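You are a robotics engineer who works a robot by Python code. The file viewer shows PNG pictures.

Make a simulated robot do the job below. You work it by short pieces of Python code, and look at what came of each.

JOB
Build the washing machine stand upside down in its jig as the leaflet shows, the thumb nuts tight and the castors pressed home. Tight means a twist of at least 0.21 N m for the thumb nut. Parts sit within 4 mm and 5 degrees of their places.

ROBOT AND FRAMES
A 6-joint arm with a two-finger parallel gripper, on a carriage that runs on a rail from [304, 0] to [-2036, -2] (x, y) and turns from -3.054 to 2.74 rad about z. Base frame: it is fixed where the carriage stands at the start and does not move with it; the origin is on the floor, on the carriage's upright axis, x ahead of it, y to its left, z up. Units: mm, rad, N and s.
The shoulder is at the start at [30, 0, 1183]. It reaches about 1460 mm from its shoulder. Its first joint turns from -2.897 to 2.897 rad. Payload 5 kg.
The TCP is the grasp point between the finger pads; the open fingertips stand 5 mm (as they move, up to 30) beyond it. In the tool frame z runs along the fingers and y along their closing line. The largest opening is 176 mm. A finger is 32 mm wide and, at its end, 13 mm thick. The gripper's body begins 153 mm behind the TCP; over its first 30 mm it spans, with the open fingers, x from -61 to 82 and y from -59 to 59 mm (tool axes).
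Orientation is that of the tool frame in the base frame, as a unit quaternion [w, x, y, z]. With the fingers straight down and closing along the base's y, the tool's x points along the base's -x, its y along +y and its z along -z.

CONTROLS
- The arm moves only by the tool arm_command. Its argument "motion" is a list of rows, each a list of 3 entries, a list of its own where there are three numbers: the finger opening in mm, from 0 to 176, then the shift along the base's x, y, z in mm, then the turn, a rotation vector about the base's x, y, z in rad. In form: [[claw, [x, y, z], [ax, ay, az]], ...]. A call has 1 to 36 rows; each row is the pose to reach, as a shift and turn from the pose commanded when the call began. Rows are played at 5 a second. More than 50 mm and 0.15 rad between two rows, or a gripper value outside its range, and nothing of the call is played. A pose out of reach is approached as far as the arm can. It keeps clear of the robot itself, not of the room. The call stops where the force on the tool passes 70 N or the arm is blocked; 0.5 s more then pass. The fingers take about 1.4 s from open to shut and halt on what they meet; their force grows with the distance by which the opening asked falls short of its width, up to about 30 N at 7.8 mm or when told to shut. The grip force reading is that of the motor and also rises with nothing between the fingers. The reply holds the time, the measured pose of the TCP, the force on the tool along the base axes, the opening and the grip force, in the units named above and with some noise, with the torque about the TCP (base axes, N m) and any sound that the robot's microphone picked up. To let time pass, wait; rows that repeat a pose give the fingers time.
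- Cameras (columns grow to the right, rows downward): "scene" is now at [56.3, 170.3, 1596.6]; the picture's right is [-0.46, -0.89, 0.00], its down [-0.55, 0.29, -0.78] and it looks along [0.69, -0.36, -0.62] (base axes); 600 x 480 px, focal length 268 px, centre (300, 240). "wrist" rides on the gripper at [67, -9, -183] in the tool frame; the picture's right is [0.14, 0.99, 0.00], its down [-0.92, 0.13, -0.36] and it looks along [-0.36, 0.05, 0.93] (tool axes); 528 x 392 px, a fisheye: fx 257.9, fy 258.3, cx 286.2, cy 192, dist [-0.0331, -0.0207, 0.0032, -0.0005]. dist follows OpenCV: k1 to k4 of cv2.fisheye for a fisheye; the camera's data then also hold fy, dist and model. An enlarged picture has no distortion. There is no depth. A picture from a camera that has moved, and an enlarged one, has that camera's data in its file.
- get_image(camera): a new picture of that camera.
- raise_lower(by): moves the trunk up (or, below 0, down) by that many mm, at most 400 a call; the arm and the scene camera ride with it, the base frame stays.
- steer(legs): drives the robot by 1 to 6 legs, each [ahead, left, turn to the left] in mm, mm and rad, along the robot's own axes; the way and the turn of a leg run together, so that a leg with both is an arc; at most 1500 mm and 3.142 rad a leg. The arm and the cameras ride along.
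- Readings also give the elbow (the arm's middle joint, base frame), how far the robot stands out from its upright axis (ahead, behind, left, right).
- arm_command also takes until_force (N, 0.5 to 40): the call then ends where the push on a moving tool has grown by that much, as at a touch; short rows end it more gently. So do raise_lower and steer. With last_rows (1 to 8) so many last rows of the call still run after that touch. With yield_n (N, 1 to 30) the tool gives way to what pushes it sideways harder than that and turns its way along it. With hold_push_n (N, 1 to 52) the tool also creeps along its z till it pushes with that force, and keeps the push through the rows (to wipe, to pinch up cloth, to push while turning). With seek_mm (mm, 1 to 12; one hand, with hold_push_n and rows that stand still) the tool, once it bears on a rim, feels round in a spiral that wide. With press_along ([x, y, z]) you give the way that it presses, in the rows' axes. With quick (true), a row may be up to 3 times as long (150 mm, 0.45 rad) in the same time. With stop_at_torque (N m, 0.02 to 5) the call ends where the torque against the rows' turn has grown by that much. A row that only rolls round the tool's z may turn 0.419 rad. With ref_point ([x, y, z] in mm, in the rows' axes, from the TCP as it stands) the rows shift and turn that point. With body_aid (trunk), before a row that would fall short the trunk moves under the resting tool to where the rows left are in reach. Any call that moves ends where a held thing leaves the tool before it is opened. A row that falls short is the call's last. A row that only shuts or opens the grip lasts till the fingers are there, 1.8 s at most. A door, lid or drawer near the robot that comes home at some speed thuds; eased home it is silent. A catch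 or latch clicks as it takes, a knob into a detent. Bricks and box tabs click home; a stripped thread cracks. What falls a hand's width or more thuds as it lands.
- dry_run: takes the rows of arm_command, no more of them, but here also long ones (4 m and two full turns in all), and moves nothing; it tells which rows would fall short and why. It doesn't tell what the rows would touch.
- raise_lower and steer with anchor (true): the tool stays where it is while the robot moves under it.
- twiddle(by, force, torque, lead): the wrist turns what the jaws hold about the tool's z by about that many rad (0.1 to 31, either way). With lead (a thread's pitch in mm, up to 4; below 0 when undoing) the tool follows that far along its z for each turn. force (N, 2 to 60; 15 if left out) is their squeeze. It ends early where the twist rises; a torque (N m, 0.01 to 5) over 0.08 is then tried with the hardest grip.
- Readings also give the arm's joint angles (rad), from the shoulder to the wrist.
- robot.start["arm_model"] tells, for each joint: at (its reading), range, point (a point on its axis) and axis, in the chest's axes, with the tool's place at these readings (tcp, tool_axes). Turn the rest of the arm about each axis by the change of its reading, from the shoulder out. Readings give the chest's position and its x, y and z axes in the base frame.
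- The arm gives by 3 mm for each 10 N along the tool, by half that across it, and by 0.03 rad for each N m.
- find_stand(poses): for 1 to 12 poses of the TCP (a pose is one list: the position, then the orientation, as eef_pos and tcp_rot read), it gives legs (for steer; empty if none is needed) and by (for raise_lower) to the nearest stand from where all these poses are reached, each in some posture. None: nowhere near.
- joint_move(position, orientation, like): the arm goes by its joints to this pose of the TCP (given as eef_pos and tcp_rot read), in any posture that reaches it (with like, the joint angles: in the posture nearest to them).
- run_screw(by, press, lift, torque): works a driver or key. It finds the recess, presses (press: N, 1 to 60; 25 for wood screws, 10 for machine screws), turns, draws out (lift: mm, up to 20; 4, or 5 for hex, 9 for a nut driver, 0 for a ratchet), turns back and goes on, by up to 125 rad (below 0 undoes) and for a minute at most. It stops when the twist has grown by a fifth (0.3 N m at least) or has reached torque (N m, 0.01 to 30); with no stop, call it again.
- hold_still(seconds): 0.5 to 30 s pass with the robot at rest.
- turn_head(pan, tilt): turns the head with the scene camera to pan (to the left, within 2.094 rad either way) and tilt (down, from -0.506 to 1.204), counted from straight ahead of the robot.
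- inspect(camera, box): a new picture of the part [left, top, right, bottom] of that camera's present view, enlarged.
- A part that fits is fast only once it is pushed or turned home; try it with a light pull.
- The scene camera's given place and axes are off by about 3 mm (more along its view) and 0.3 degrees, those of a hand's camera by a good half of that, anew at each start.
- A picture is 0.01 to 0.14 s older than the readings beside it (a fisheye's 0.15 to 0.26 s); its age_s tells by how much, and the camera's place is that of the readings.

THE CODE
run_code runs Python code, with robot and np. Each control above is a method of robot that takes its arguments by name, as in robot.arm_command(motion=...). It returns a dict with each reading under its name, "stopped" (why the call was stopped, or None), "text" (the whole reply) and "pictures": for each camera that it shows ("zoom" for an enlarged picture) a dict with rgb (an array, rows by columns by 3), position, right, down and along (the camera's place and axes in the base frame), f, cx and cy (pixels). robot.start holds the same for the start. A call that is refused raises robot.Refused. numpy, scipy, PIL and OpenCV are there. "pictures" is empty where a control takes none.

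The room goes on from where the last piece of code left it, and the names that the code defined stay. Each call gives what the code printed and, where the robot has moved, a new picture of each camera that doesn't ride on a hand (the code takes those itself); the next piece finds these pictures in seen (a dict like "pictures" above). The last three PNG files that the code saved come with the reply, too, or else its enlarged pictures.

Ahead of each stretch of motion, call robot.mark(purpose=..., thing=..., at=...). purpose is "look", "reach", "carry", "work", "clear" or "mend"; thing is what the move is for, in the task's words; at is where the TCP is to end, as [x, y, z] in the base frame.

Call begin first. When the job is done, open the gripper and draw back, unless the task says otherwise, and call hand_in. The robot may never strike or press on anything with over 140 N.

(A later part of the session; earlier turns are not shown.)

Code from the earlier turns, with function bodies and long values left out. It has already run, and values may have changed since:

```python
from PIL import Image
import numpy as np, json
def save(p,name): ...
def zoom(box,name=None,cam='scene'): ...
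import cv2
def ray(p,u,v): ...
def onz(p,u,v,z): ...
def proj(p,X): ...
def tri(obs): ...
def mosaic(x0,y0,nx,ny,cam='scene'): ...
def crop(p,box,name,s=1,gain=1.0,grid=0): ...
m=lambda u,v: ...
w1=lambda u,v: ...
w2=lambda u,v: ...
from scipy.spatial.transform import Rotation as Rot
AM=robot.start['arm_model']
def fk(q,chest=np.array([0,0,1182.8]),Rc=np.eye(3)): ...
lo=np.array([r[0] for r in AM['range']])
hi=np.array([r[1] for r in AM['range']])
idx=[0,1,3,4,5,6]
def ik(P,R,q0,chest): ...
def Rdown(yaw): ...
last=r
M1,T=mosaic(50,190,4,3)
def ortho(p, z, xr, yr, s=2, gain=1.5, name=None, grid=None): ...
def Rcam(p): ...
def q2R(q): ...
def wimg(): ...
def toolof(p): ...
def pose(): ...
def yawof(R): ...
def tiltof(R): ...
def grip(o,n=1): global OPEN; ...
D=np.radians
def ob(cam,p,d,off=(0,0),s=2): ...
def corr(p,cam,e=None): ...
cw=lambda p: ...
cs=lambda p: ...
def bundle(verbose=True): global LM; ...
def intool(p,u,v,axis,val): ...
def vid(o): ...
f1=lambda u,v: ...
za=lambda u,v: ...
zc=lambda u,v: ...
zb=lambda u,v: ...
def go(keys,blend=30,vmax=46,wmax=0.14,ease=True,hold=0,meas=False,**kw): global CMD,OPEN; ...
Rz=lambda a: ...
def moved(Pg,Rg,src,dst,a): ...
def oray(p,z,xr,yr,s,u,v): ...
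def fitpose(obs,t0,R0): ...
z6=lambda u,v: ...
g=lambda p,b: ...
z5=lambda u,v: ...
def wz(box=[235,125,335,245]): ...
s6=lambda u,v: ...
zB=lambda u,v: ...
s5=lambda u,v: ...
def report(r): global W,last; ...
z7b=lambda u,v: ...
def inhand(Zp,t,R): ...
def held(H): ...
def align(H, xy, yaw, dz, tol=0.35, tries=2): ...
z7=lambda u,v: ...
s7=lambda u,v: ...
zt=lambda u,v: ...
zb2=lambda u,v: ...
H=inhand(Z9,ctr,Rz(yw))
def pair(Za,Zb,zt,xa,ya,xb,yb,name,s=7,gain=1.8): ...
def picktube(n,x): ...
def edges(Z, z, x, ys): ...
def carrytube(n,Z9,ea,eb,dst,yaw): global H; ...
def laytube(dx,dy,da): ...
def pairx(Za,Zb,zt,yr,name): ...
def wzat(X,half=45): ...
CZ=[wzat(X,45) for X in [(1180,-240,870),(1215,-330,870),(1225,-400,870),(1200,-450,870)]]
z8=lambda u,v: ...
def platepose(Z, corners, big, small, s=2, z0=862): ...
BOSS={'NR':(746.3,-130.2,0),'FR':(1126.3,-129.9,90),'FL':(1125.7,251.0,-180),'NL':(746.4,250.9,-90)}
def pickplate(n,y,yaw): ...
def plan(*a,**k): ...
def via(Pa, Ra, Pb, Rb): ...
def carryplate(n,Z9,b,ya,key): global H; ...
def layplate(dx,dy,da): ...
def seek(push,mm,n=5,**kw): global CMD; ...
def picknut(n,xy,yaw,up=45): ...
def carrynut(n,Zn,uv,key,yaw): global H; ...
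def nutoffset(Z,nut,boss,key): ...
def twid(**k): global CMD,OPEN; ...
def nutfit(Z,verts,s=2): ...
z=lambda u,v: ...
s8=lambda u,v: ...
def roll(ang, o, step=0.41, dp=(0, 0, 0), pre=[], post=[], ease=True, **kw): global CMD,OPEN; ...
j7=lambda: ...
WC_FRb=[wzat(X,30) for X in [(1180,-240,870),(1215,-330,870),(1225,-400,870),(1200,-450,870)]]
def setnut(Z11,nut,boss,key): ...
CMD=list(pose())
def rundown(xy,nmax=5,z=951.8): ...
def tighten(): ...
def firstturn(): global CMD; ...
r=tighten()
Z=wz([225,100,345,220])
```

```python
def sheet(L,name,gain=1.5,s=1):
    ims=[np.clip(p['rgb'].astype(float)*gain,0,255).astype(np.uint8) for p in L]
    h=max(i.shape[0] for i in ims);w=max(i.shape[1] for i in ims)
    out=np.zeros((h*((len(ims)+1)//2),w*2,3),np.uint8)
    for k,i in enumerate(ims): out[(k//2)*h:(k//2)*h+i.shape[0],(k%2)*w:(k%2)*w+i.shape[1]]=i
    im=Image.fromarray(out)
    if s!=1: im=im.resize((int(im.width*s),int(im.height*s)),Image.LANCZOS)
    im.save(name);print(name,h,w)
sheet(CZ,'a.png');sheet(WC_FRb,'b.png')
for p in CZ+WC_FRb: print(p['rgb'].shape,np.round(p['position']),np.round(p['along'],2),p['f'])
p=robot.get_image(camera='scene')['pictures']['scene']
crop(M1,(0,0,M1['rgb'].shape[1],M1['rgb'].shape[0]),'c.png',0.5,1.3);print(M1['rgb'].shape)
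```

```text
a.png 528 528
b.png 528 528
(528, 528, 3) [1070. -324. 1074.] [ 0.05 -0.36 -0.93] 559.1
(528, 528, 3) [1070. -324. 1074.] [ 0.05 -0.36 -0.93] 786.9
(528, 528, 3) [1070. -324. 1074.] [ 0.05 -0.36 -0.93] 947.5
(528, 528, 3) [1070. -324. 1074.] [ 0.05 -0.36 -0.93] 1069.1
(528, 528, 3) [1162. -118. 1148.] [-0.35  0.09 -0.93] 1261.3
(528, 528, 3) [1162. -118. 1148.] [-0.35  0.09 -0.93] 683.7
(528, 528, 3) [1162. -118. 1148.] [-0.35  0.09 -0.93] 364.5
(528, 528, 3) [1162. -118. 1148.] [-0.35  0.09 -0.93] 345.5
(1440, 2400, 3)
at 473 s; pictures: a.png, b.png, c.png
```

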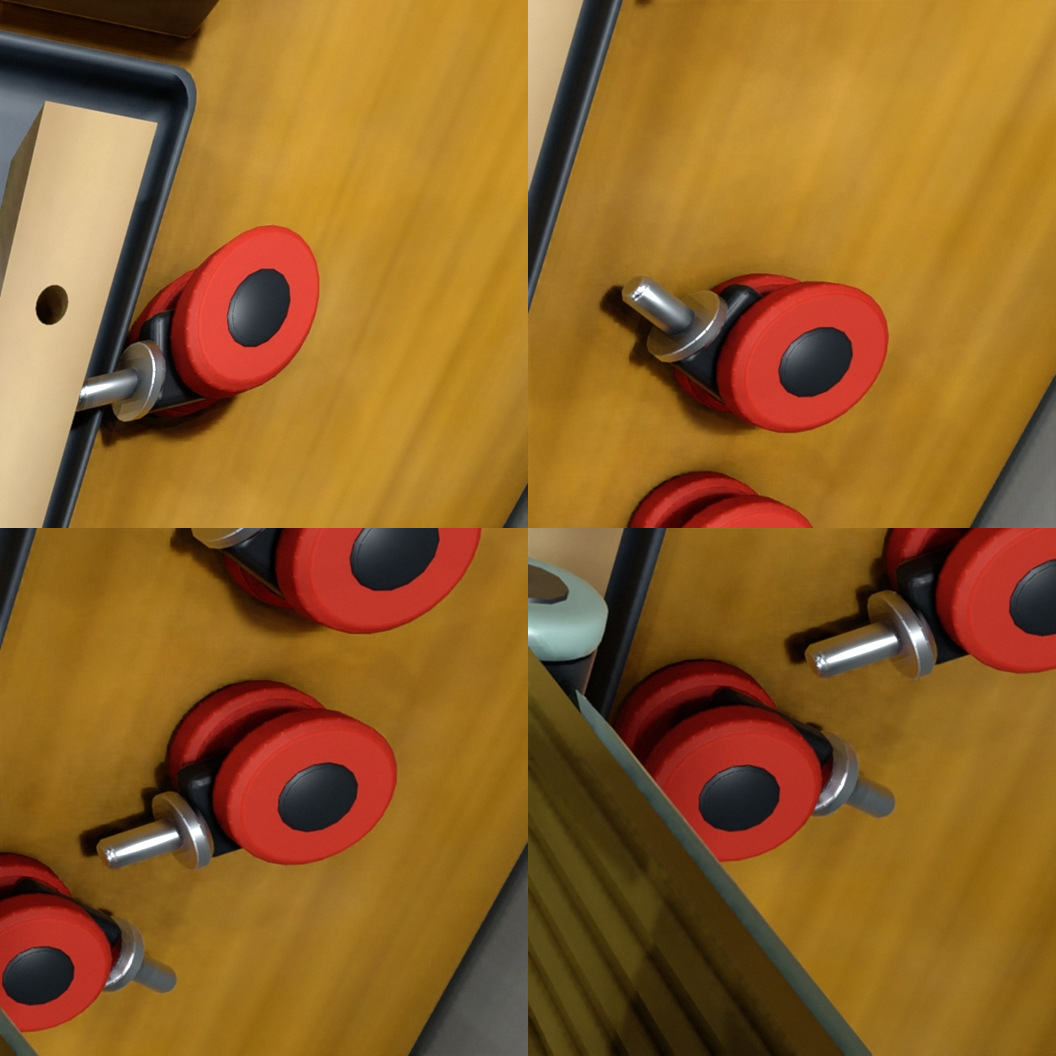

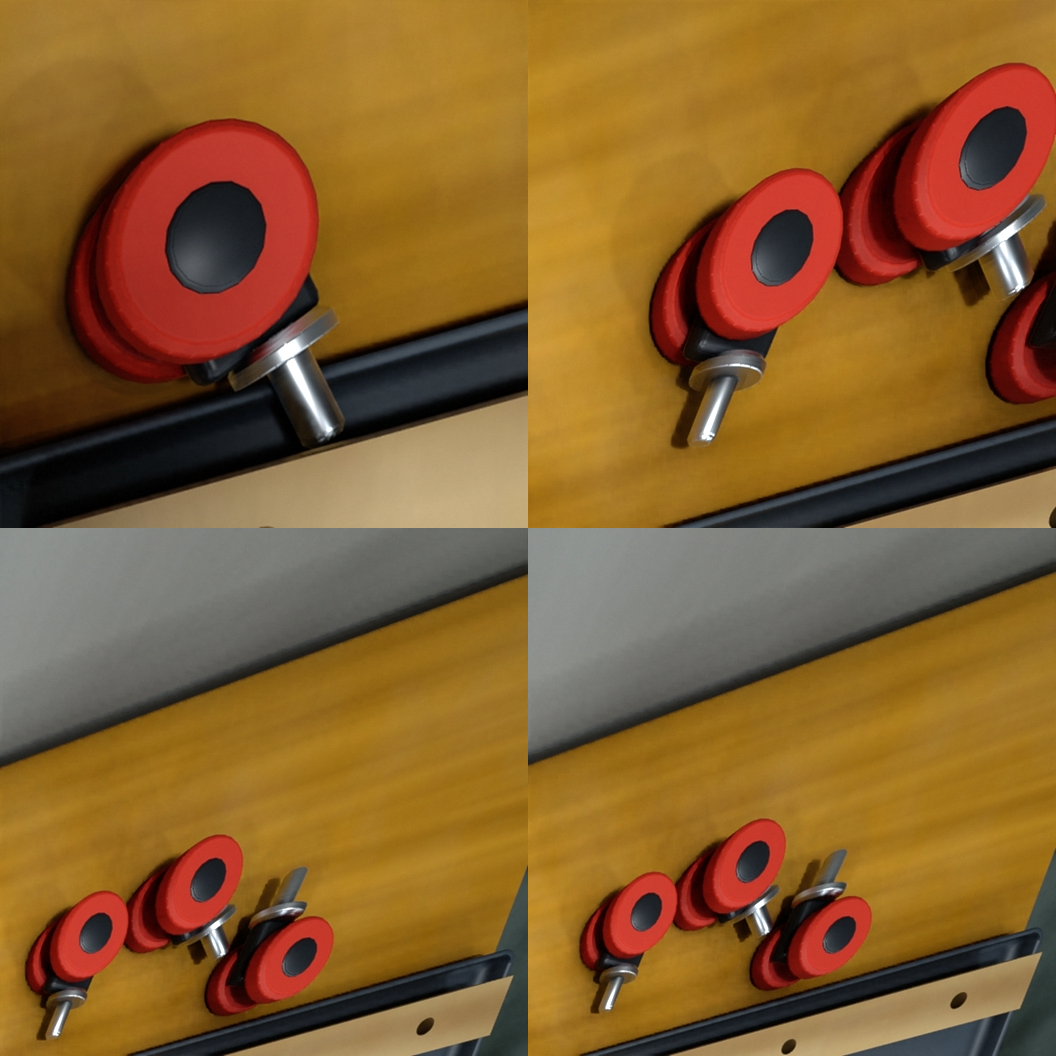

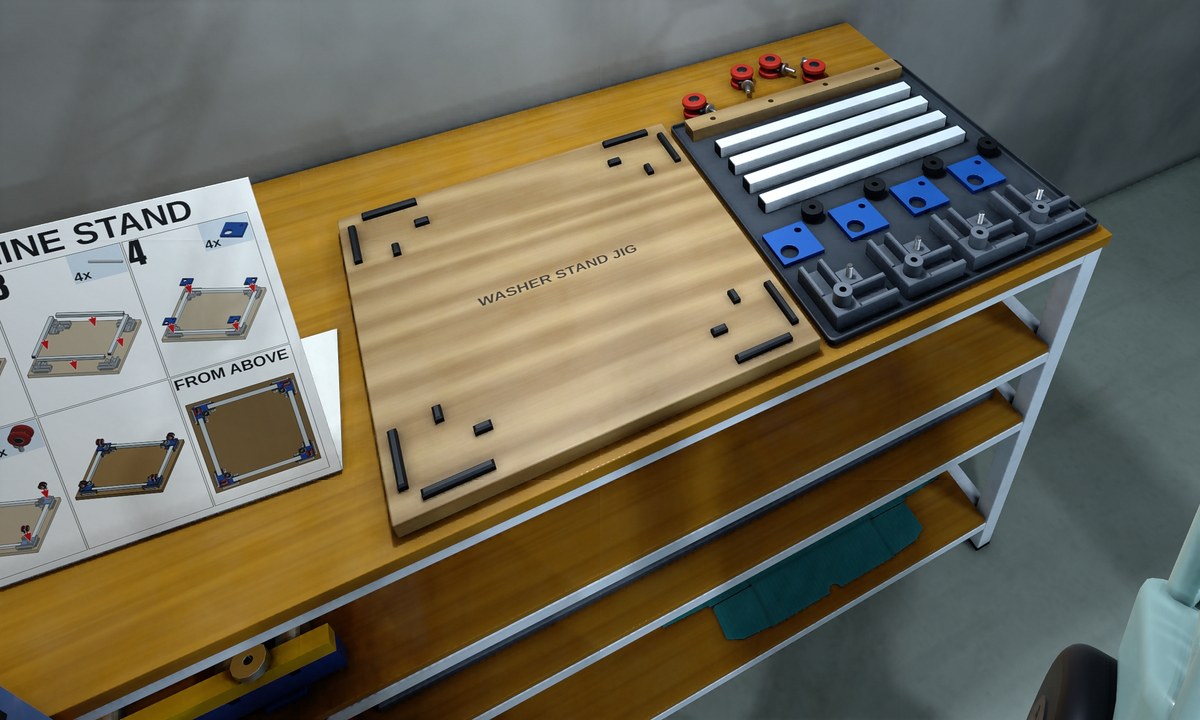

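```python
A=[cw(p) for p in CZ];B=[cw(p) for p in WC_FRb]
obs={'hub1':[(A[0],259,307),(B[0],215,237)],
'hub2':[(A[1],288,363),(B[1],254,247)],
'hub3':[(A[2],318,269),(B[1],465,148)],
'hub4':[(A[3],211,269),(B[2],299,429)],
'tip2':[(A[1],108,290),(B[1],175,441)],
'tip3':[(A[2],106,325),(B[1],488,290)],
'tip4':[(A[3],360,275),(B[2],297,343)],
'fl1':[(A[0],134,381),(B[0],285,355)],
'fl2':[(A[1],156,323),(B[1],199,376)],
'fl3':[(A[2],178,303),(B[1],472,238)],
}
for k,o in obs.items(): print(k,tri(o))
for i,p in enumerate(CZ): crop(p,(0,0,528,528),'abcd'[i]+'.png',2,1.8) if i<3 else None
```

```text
hub1 (array([1192.41, -234.52,  880.73]), [1.0, 1.0])
hub2 (array([1233.48, -339.98,  879.97]), [0.9, 0.9])
hub3 (array([1240.62, -396.23,  880.57]), [0.6, 0.6])
hub4 (array([1192.01, -452.08,  880.91]), [0.5, 0.5])
tip2 (array([1190.56, -329.48,  866.33]), [1.3, 1.3])
tip3 (array([1206.29, -423.37,  867.39]), [0.6, 0.6])
tip4 (array([1235.66, -457.9 ,  867.18]), [0.7, 0.7])
fl1 (array([1170.43, -251.32,  868.45]), [1.2, 1.2])
fl2 (array([1206.83, -336.18,  866.  ]), [0.6, 0.6])
fl3 (array([1221.  , -414.42,  868.73]), [0.5, 0.5])
at 473 s; pictures: a.png, b.png, c.png
```

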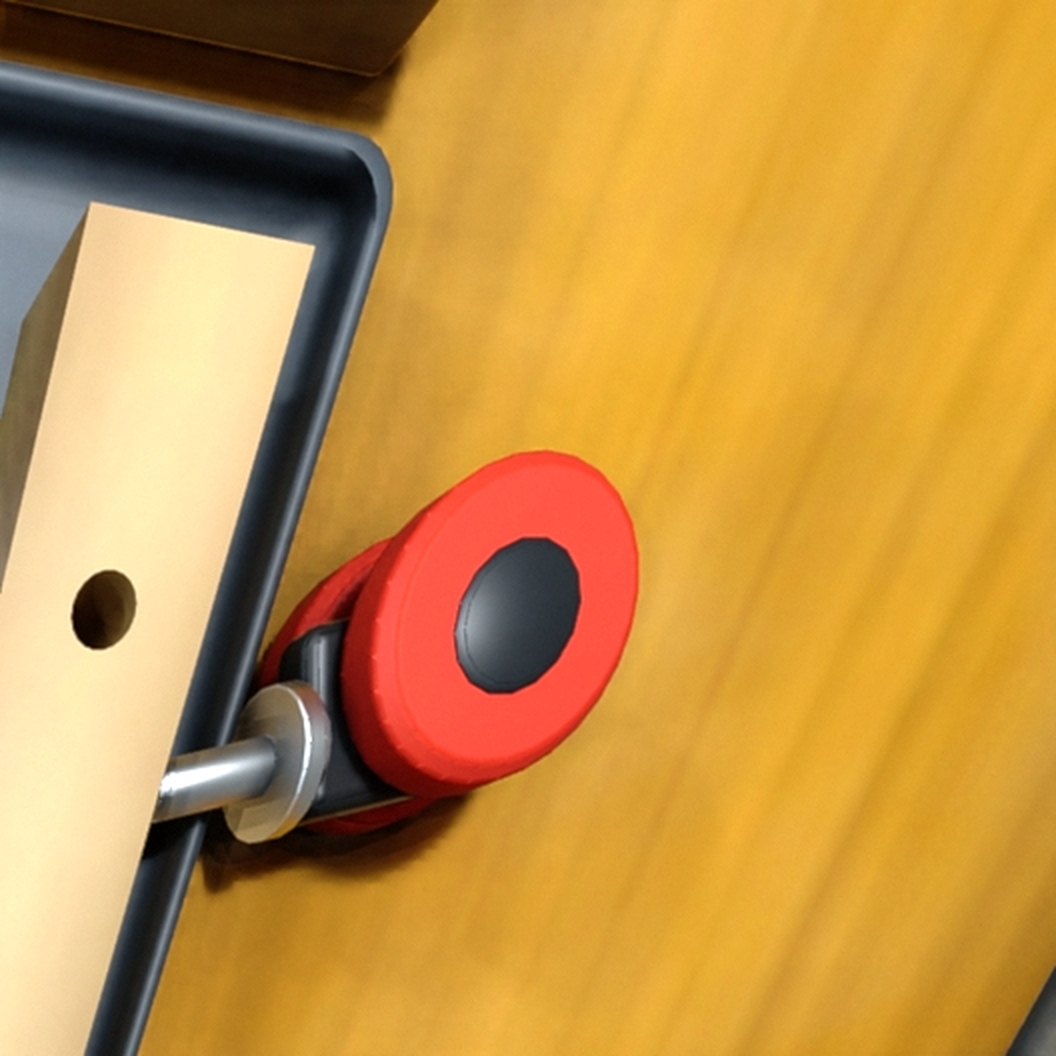

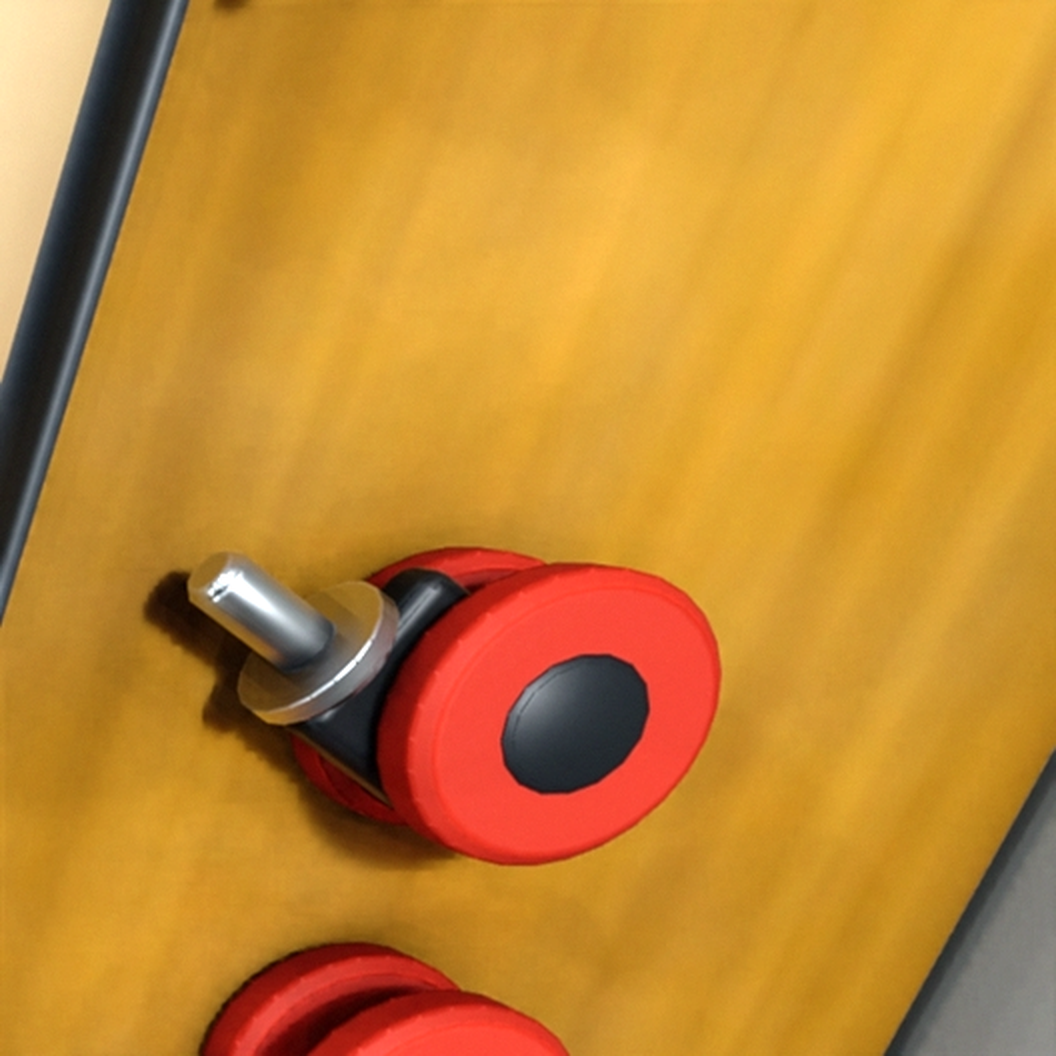

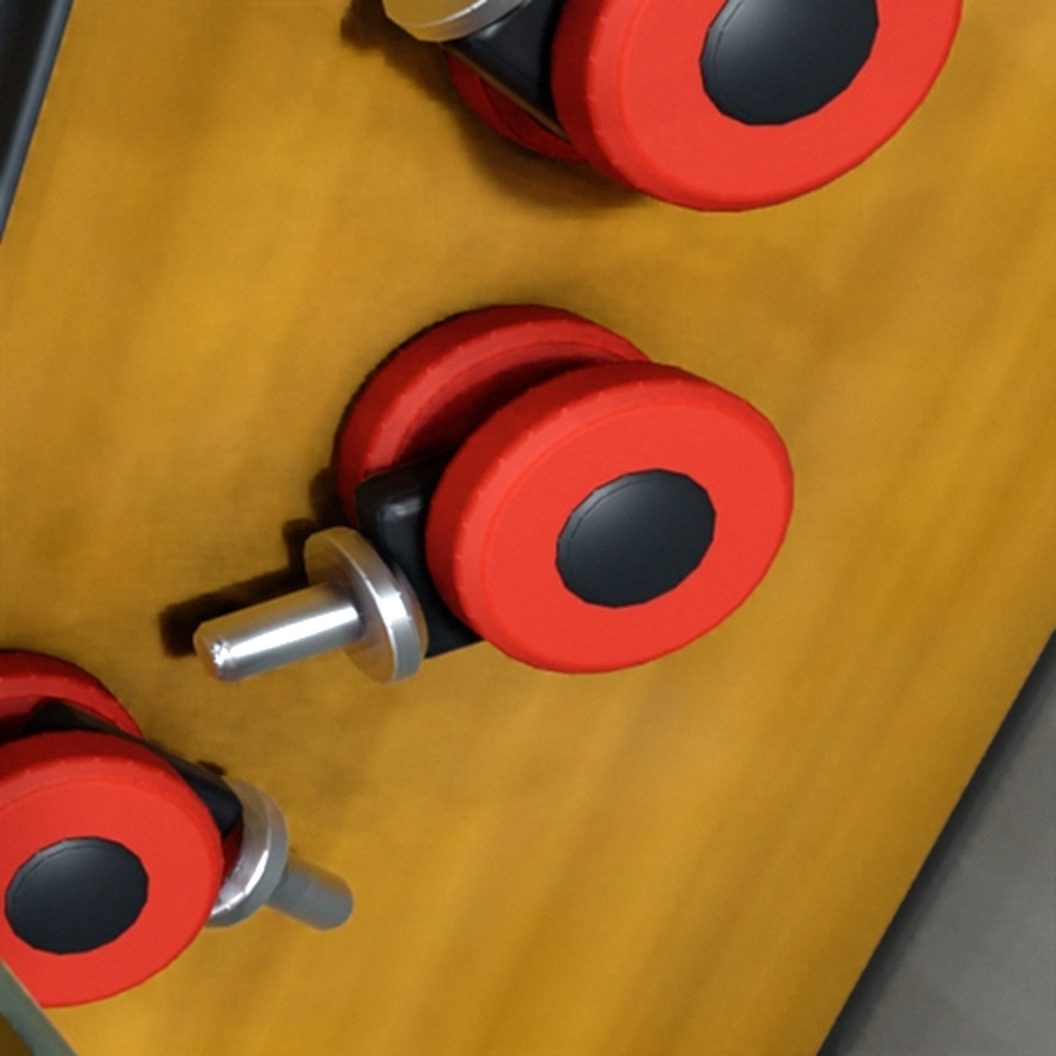

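```python
print(np.round(lo,2),np.round(hi,2),idx)
for k in AM: print(k,AM[k])
print(last['text'])
Z=zoom([100,170,230,370],'a.png');crop(Z,(0,0,Z['rgb'].shape[1],Z['rgb'].shape[0]),'a.png',1.8,1.5)
# table back edge / wall foot
for (p,u,v) in [(B[2],0,240),(B[2],527,45),(B[2],0,232),(B[2],527,37),(A[2],527,312),(A[2],415,527)]: print(onz(p,u,v,851))
crop(WC_FRb[2],(0,0,528,528),'b.png',2,2)
```

```text
[-2.86 -1.47  0.    0.03 -2.86 -2.01 -3.  ] [2.86 2.06 0.   2.57 2.86 2.01 3.  ] [0, 1, 3, 4, 5, 6]
at [1.03865, 0.5332, 0.0, 1.65632, 0.0, 0.95208, -1.03865]
range [[-2.86234, 2.86234], [-1.46608, 2.05949], [0.0, 0.0], [0.03491, 2.56563], [-2.86234, 2.86234], [-2.00713, 2.00713], [-3.00197, 3.00197]]
point [[30.0, 0.0, -178.0], [30.0, 0.0, 0.0], [80.3, -85.4, 167.8], [217.2, -318.0, 536.5], [292.7, -446.1, 485.9], [424.8, -670.7, 300.3], [424.8, -670.6, 230.3]]
axis [[0.0, 0.0, -1.0], [0.8617, 0.5073, 0.0], [0.0, 0.0, 0.0], [0.8617, 0.5073, 0.0], [0.4133, -0.7019, -0.5801], [0.8617, 0.5074, 0.0], [-0.0001, 0.0001, -1.0]]
slides [False, False, False, False, False, False, False]
tcp [424.8, -670.6, -32.7]
tool_axes [[-1.0, 0.0, 0.0001], [0.0, 1.0, 0.0001], [-0.0001, 0.0001, -1.0]]
clock: 472.9
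eef_pos: [775.2, 222.1, 950.7]
tcp_rot: [0.001, 0.597, 0.802, 0.001]
contact_force: [0.5, 1.8, 1.1]
wrist_torque: [0.01, -0.03, -0.07]
opening: 27.6
grip_force: 28.2
joint angles: [-0.379, 0.572, 0.0, 2.194, -0.005, 0.372, 1.662]
elbow: [573.6, 140.7, 1705.8]
joints allow a turn about the tool's z of: [1.222, -4.712]
trunk travel left (down, up): [-150.0, 200.0]
robot x, y, heading: [177.8, -1.0, -0.005]
stands out: [660.0, 2448.0, 358.0, 247.0]
chest position: [182.4, -0.2, 1181.6]
chest axes: [[1.0, -0.0018, 0.0], [0.0018, 1.0, 0.0001], [0.0, -0.0001, 1.0]]
head pan, tilt: [-0.48, 0.67]
stopped in row 15: the torque grew by the amount asked; the commanded pose is now the measured one
[1327.33 -306.    851.  ]
[1328.52 -555.91  851.  ]
[1330.42 -306.03  851.  ]
[1331.24 -554.74  851.  ]
[1328.25 -412.45  851.  ]
[1330.55 -484.98  851.  ]
at 473 s; pictures: a.png, b.png
```

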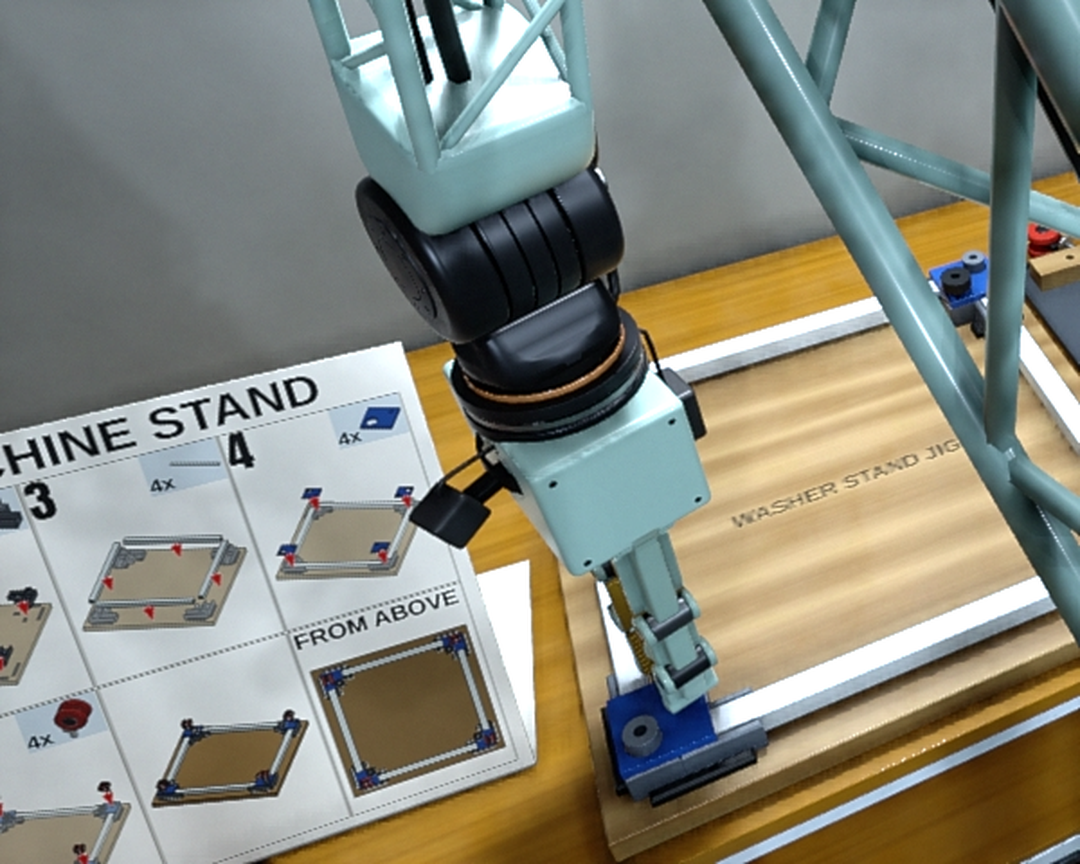

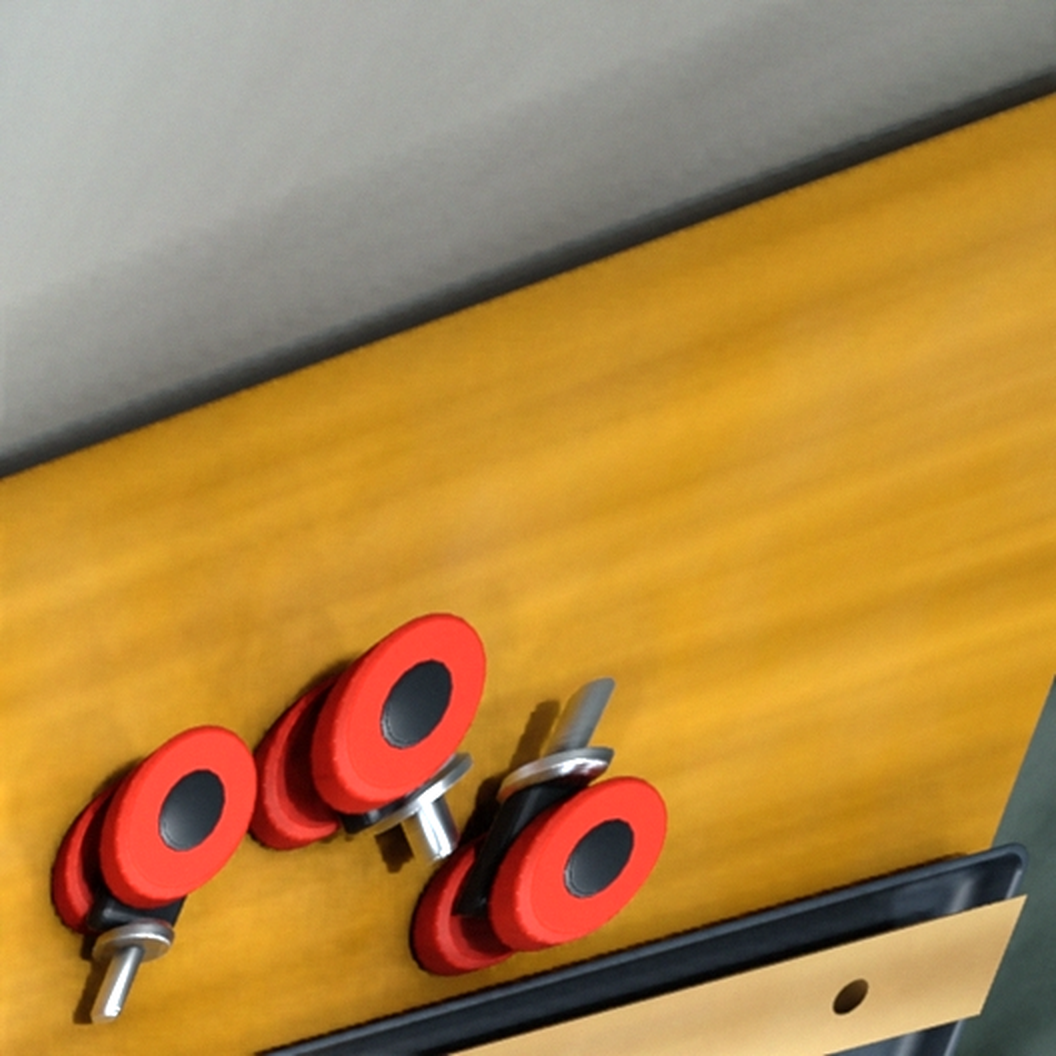

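```python
UP=np.array([0,0,1.])
def hv(deg): return np.array([np.cos(D(deg)),np.sin(D(deg)),0.])
def cgrasp(c,s,a,th,st,at,ext=28.4):
    # c axle centre, s stem dir, a axle dir (tool side); tip centre at c+st*s+at*a
    z=np.sin(D(th))*s-np.cos(D(th))*a;x=np.cos(D(th))*s+np.sin(D(th))*a
    return np.array(c,float)+st*s+at*a-ext*z,np.c_[x,np.cross(z,x),z]
CH=np.array([182.4,-0.2,1182.])
def qnow():
    l=[x for x in last['text'].split('\n') if x.startswith('joint angles')][0];return np.array(eval(l.split(':')[1]))
def sweep(poses,q0,n=14,show=True):
    q=np.array(q0);Q=[q];worst=0
    for (Pa,Ra),(Pb,Rb) in zip(poses[:-1],poses[1:]):
        rv=Rot.from_matrix(Rb@Ra.T).as_rotvec()
        for f in np.linspace(0,1,n+1)[1:]:
            q,e=ik(Pa+(Pb-Pa)*f,Rot.from_rotvec(rv*f).as_matrix()@Ra,q,CH);Q.append(q);worst=max(worst,e)
        if show: print('  ',np.round(q[idx],2),'err %.1f'%worst)
    Q=np.array(Q)
    return q,worst,np.abs(np.diff(Q,axis=0)).sum(0)[idx],np.abs(Q[:,5]).min(),np.minimum(hi-Q.max(0),Q.min(0)-lo)[idx]
CAS={1:((1192.4,-234.5),204.4),2:((1233.5,-340),157.6),3:((1240.6,-396.2),211.4),4:((1192,-452.1),-15.5)}
AZ={'FL':270,'FR':180,'NR':90,'NL':0}
def inspose(key,az,th,up=0):
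    a=hv(az);s=-UP;t=np.cross(s,a)
    c=np.array([BOSS[key][0],BOSS[key][1],946.+up])+6*t
    return cgrasp(c,s,a,th,9,2)
def lying(xy,az,z,th,st,at,up=0): return cgrasp([xy[0],xy[1],z+up],hv(az),UP,th,st,at)
for n,th0,key,spot,azs in [(1,8,'FR',(950,-300),204),(1,8,'FR',(950,-350),250),(2,-4,'NR',(950,-330),158),(2,-4,'NR',(950,-300),100),(3,-6,'FL',(1000,-400),260)]:
    xy,az=CAS[n];g=lying(xy,az,866,th0,6,0)
    q0,e=ik(*g,[0.3,1,0,1,0,1.1,-0.5],CH);print(n,key,spot,azs,'first',np.round(q0[idx],2),e)
    ps=[g,lying(xy,az,866,th0,6,0,50),lying(spot,azs,870,th0,6,0,40),lying(spot,azs,870,th0,6,0),lying(spot,azs,870,60,9,2),lying(spot,azs,870,60,9,2,60),inspose(key,AZ[key],60,50),inspose(key,AZ[key],60)]
    print(sweep(ps,q0)[1:])
```

```text
1 FR (950, -300) 204 first [ 0.21  1.14  0.93 -0.09  1.18 -0.6 ] 4.2509631645618704e-13
   [ 0.21  1.1   0.92 -0.09  1.24 -0.6 ] err 0.0
   [ 0.35  0.8   1.66 -0.14  0.79 -0.66] err 0.0
   [ 0.35  0.84  1.67 -0.14  0.74 -0.65] err 0.0
   [ 0.17  1.3   0.96 -0.52  1.81 -0.46] err 0.0
   [ 0.17  1.23  0.99 -0.53  1.85 -0.48] err 0.0
   [ 0.17  0.67  1.87  0.8   0.12 -0.94] err 0.0
   [ 0.17  0.73  1.89  1.51  0.08 -1.65] err 0.0
(np.float64(1.2968706258258402e-10), array([0.34, 1.53, 2.41, 2.47, 3.44, 1.98]), np.float64(0.08370960873626042), array([2.51, 0.76, 0.68, 1.36, 0.16, 1.35]))
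1 FR (950, -350) 250 first [ 0.21  1.14  0.93 -0.09  1.18 -0.6 ] 4.2509631645618704e-13
   [ 0.21  1.1   0.92 -0.09  1.24 -0.6 ] err 0.0
   [ 0.39  0.78  1.7  -0.23  0.67 -1.43] err 0.0
   [ 0.39  0.83  1.71 -0.24  0.61 -1.41] err 0.0
   [ 0.08  1.07  1.6  -1.09  1.22 -0.48] err 0.0
   [ 0.08  1.    1.62 -1.07  1.25 -0.53] err 0.0
   [ 0.17  0.67  1.87  0.8   0.12 -0.94] err 0.0
   [ 0.17  0.73  1.89  1.51  0.08 -1.65] err 0.0
(np.float64(1.0025485833861273e-11), array([0.59, 1.12, 1.33, 3.6 , 2.48, 3.47]), np.float64(0.08370960873626021), array([2.47, 0.92, 0.68, 1.36, 0.76, 1.35]))
2 NR (950, -330) 158 first [ 0.32  1.14  0.92 -0.01  1.01  0.07] 5.534491749586204e-13
   [ 0.32  1.1   0.91 -0.01  1.06  0.07] err 0.0
   [ 0.42  0.74  1.79  0.01  0.54 -0.04] err 0.0
   [ 0.42  0.79  1.8   0.01  0.48 -0.04] err 0.0
   [ 0.41  1.37  0.72 -0.03  2.01 -0.03] err 33.7
   [ 0.41  1.28  0.79 -0.03  2.01 -0.03] err 40.1
   [-0.1   0.5   2.32 -1.    0.63  2.58] err 40.1
   [-0.1   0.58  2.34 -1.13  0.58  2.74] err 40.1
(np.float64(40.050936228600065), array([0.62, 1.99, 3.66, 1.24, 3.71, 2.9 ]), np.float64(0.4804528923302517), array([2.44, 0.69, 0.23, 1.74, 0.  , 0.27]))
2 NR (950, -300) 100 first [ 0.32  1.14  0.92 -0.01  1.01  0.07] 5.534491749586204e-13
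   [ 0.32  1.1   0.91 -0.01  1.06  0.07] err 0.0
   [ 0.35  0.74  1.79 -0.11  0.58  1.14] err 0.0
   [ 0.35  0.79  1.79 -0.12  0.52  1.15] err 0.0
   [0.65 1.23 1.12 0.63 1.66 0.5 ] err 0.0
   [0.65 1.16 1.15 0.64 1.7  0.53] err 0.0
   [-0.1   0.5   2.32 -1.    0.63  2.58] err 0.0
   [-0.1   0.58  2.34 -1.13  0.58  2.74] err 0.0
(np.float64(1.1860548393971899e-11), array([1.08, 1.73, 2.79, 2.64, 3.22, 3.97]), np.float64(0.47035136468176647), array([2.21, 0.83, 0.23, 1.74, 0.31, 0.27]))
3 FL (1000, -400) 260 first [ 0.4   1.22  0.75  0.09  1.11 -0.99] 5.412232112764073e-13
   [ 0.4   1.18  0.73  0.09  1.17 -0.98] err 0.0
   [ 0.52  0.87  1.46  0.13  0.84 -2.  ] err 0.0
   [ 0.52  0.92  1.47  0.14  0.79 -2.01] err 0.0
   [ 0.12  1.07  1.6  -1.27  1.13 -0.52] err 0.0
   [ 0.12  1.    1.62 -1.24  1.15 -0.58] err 0.0
   [-0.08  0.86  1.41  0.67  0.94 -1.92] err 0.0
   [-0.08  0.91  1.43  0.7   0.89 -1.97] err 0.0
(np.float64(2.2155100205140617e-11), array([0.71, 0.98, 1.18, 3.42, 1.44, 3.97]), np.float64(0.6663957648331403), array([2.35, 0.84, 0.7 , 1.59, 0.84, 0.99]))
at 473 s; pictures: none, as the robot has not moved
```

```python
def trial(n,th0,key,spot,azs,th):
    xy,az=CAS[n];g=lying(xy,az,866,th0,6,0)
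    q0,e=ik(*g,[0.3,1,0,1,0,1.1,-0.5],CH);print(n,key,spot,azs,th)
    ps=[g,lying(xy,az,866,th0,6,0,50),lying(spot,azs,870,th0,6,0,40),lying(spot,azs,870,th0,6,0),lying(spot,azs,870,th,8,3),lying(spot,azs,870,th-20,8,3,120),inspose(key,AZ[key],th,50),inspose(key,AZ[key],th)]
    r=sweep(ps,q0,show=True);print('   ',round(r[1],1),r[2],'minj6 %.2f'%r[3],r[4])
    P,R=ps[4]
    for nm,v in [('body',[-61,0,-153]),('body2',[-61,0,-260]),('wrist',[-55,0,-333])]: print('     ',nm,np.round(P+R@v))
trial(1,8,'FR',(930,-430),230,70)
trial(1,8,'FR',(880,-380),215,68)
trial(2,-4,'NR',(900,-260),110,62)
trial(3,-6,'FL',(1000,-420),265,62)
Z=wz([225,100,345,220])
# tray rim + rack in the saved pictures
ortho(A[0],862,(1100,1230),(-290,-160),s=6,gain=2.2,name='a.png',grid=10);
```

```text
1 FR (930, -430) 230 70
   [ 0.21  1.1   0.92 -0.09  1.24 -0.6 ] err 0.0
   [ 0.49  0.81  1.62 -0.2   0.75 -1.21] err 0.0
   [ 0.49  0.86  1.62 -0.21  0.7  -1.19] err 0.0
   [ 0.19  1.25  1.26 -0.96  1.57 -0.55] err 0.0
   [ 0.25  0.95  1.41 -0.78  1.35 -0.71] err 0.0
   [ 0.16  0.7   1.72  0.14  0.38 -0.28] err 0.0
   [ 0.16  0.75  1.74  0.18  0.31 -0.31] err 0.0
    0.0 [0.73 1.36 1.62 2.01 2.73 1.91] minj6 0.31 [2.37 0.81 0.83 1.9  0.44 1.79]
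      body [1048. -290.  878.]
      body2 [1112. -213.  914.]
      wrist [1155. -162.  945.]
1 FR (880, -380) 215 68
   [ 0.21  1.1   0.92 -0.09  1.24 -0.6 ] err 0.0
   [ 0.47  0.75  1.77 -0.19  0.7  -0.92] err 0.0
   [ 0.47  0.8   1.77 -0.21  0.64 -0.91] err 0.0
   [ 0.2   1.24  1.24 -0.74  1.67 -0.47] err 0.0
   [ 0.26  0.93  1.43 -0.61  1.44 -0.57] err 0.0
   [ 0.16  0.69  1.75  0.19  0.32 -0.32] err 0.0
   [ 0.16  0.75  1.77  0.24  0.25 -0.38] err 0.0
    0.0 [0.67 1.48 1.96 1.64 3.1  1.27] minj6 0.25 [2.4  0.82 0.79 2.12 0.34 2.08]
      body [1030. -275.  884.]
      body2 [1111. -218.  924.]
      wrist [1165. -181.  957.]
2 NR (900, -260) 110 62
   [ 0.32  1.1   0.91 -0.01  1.06  0.07] err 0.0
   [ 0.33  0.68  1.94 -0.12  0.47  1.  ] err 0.0
   [ 0.33  0.73  1.95 -0.14  0.41  1.02] err 0.0
   [0.61 1.21 1.21 0.54 1.69 0.39] err 0.0
   [0.56 0.89 1.44 0.43 1.44 0.47] err 0.0
   [-0.08  0.49  2.32 -0.96  0.61  2.53] err 0.0
   [-0.08  0.57  2.34 -1.1   0.55  2.69] err 0.0
    0.0 [0.97 1.84 2.93 2.44 3.34 3.87] minj6 0.41 [2.25 0.85 0.23 1.76 0.32 0.31]
      body [ 962. -430.  904.]
      body2 [ 994. -519.  955.]
      wrist [1015. -577.  994.]
3 FL (1000, -420) 265 62
   [ 0.4   1.18  0.73  0.09  1.17 -0.98] err 0.0
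   [ 0.53  0.89  1.42  0.12  0.88 -2.1 ] err 0.0
   [ 0.53  0.93  1.43  0.13  0.83 -2.11] err 0.0
   [ 0.13  1.07  1.66 -1.4   1.11 -0.47] err 0.0
   [ 0.23  0.8   1.66 -1.04  0.88 -0.94] err 0.0
   [-0.09  0.86  1.41  0.62  0.93 -1.88] err 0.0
   [-0.09  0.91  1.43  0.65  0.88 -1.93] err 0.0
    0.0 [0.94 1.06 1.28 3.63 1.48 4.23] minj6 0.63 [2.33 0.84 0.7  1.46 0.84 0.9 ]
      body [1016. -240.  904.]
      body2 [1024. -146.  955.]
      wrist [1029.  -84.  994.]
at 473 s; pictures: a.png
```

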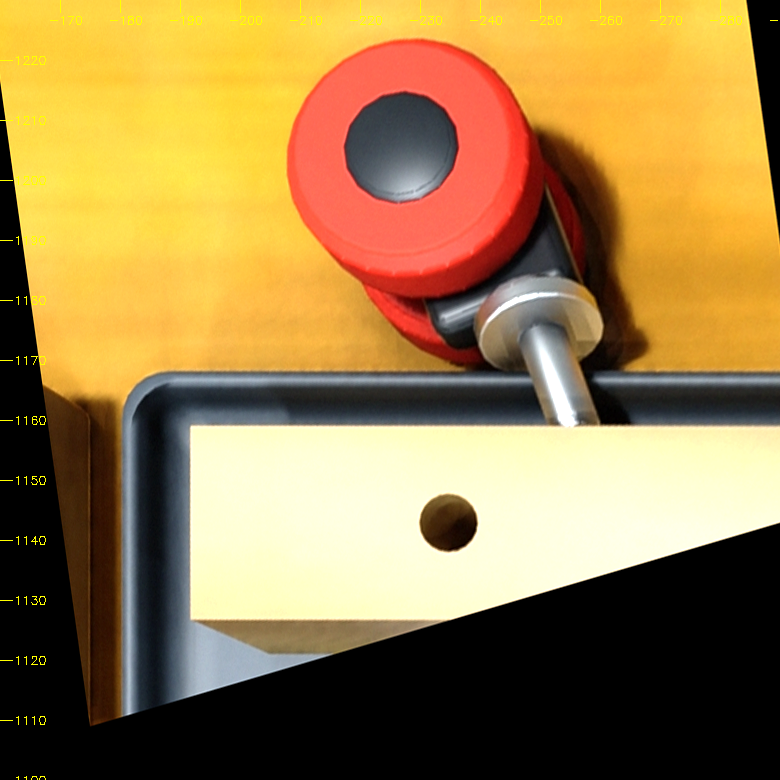

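```python
robot.mark(purpose='clear',thing='thumb nut 4',at=[775,221,980])
grip(40)
def pickc(n,th0,st,o,first):
    xy,az=CAS[n];P,R=lying(xy,az,866,th0,st,0)
    robot.mark(purpose='reach',thing='castor %d'%n,at=P.round().tolist())
    go(first+[(P-R[:,2]*62,R,o),(P,None,None,18)],blend=20)
    grip(28)
    Z=wz([225,100,345,220]);crop(Z,(0,0,528,528),'a.png',2,1.8);return Z
Zc=pickc(1,10,1,48,[(CMD[0]+[0,0,35],None,None,25),(np.array([1110,-170,985.]),lying(*CAS[1],866,10,1,0)[1],48)])
```

```text
t 473.4 P [775.22 220.16 951.51] yaw -73.52 tilt [-0.04 -0.34] F [-0.4, -0.5, -0.2] T [0.01, 0.0, -0.03] open 40.2 grip 0.1 stop  ['mean force: [0.33, -0.44, -0.13]']
t 478.3 P [1196.61 -230.22  893.68] yaw 24.97 tilt [-4.18  9.09] F [0.5, 0.1, 0.6] T [0.02, 0.04, 0.0] open 46.8 grip 0.2 stop  []
   err [ 0.63  2.65 -0.29] [0.04 0.02 0.57]
t 479.0 P [1196.72 -230.27  893.39] yaw 24.97 tilt [-4.16  9.08] F [0.4, 0.3, 0.5] T [0.02, -0.01, -0.01] open 37.6 grip 23.1 stop  ['mean force: [-0.17, 0.04, 0.16]']
at 479 s; pictures: scene, a.png
```

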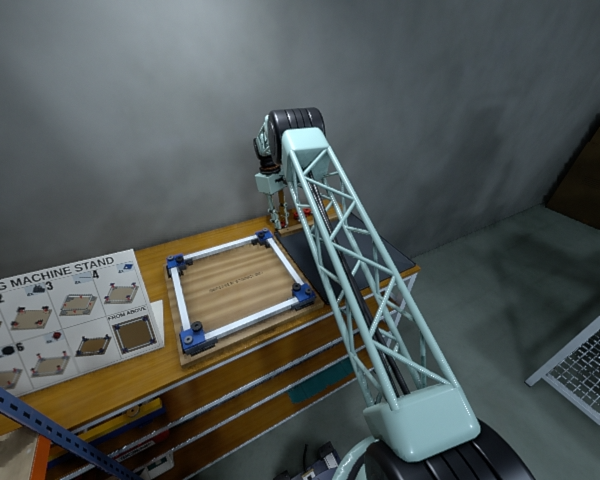

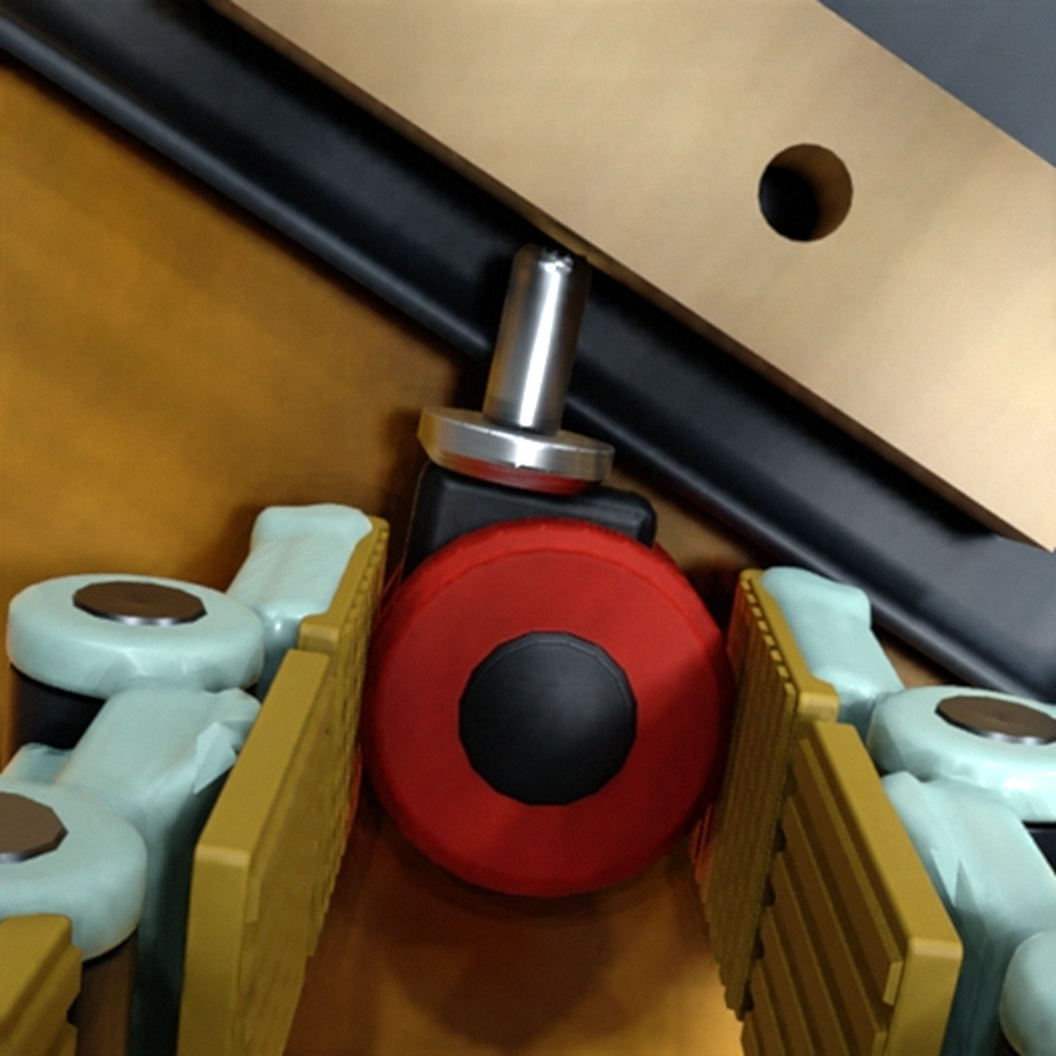

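```python
c=cw(Zc)
hub=onz(c,547/2,718/2,880.3);b=onz(c,521/2,425/2,865.7);t=onz(c,553/2,250/2,865.7)
f1=onz(c,420/2,428/2,865.7);f2=onz(c,612/2,463/2,865.7)
s=(t-b)/np.linalg.norm(t-b);print(hub,b,t,'az',np.degrees(np.arctan2(s[1],s[0]))%360,'flange dia',np.linalg.norm(f1-f2))
tt=np.cross(s,UP)
for nm,X in [('base',b),('tip',t),('f1',f1),('f2',f2)]: print(nm,(X-hub)@s,(X-hub)@tt)
def cwire(c0,s,a,trail=6,Rw=19,sf=26,st=44,rf=10.3,rs=4,hw=14):
    t=np.cross(s,a);u=np.linspace(0,2*np.pi,61)[:,None];L=[]
    for h,r in [(hw-1.5,Rw),(hw-7.5,Rw),(-hw+1.5,Rw),(-hw+7.5,Rw),(hw,8.5)]: L.append(c0+h*a+r*(np.cos(u)*s+np.sin(u)*t))
    for d,r in [(sf-3,rf),(sf,rf),(sf,rs),(st-1,rs),(st,rs-1)]: L.append(c0-trail*t+d*s+r*(np.cos(u)*a+np.sin(u)*t))
    return L
def overlay(Z,L,name,s=2,gain=1.8,cal=None):
    c=(cal or cw)(Z);im=cv2.resize(np.clip(Z['rgb']*float(gain),0,255).astype(np.uint8),None,fx=s,fy=s,interpolation=cv2.INTER_CUBIC)
    for l in L:
        uv=(proj(c,l)*s-0.5)*8
        cv2.polylines(im,[np.round(uv).astype(np.int32)],False,(0,255,0),1,cv2.LINE_AA,3)
    Image.fromarray(im).save(name)
c0=np.array([hub[0],hub[1],865.7])
overlay(Zc,cwire(c0,s,UP),'a.png')
overlay(CZ[2],cwire(np.array([1240.6,-396.2,865.7]),hv(211.4),UP),'b.png')
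```

```text
[1192.2  -232.22  880.3 ] [1169.82 -249.37  865.7 ] [1153.46 -256.06  865.7 ] az 202.23307282416738 flange dia 20.031966996694905
base 27.21386828061318 -7.403594945100328
tip 44.88749784438117 -7.403594945100329
f1 25.013447502451235 -17.518025877138964
f2 25.153705233711605 2.513450092581674
at 479 s; pictures: a.png, b.png
```

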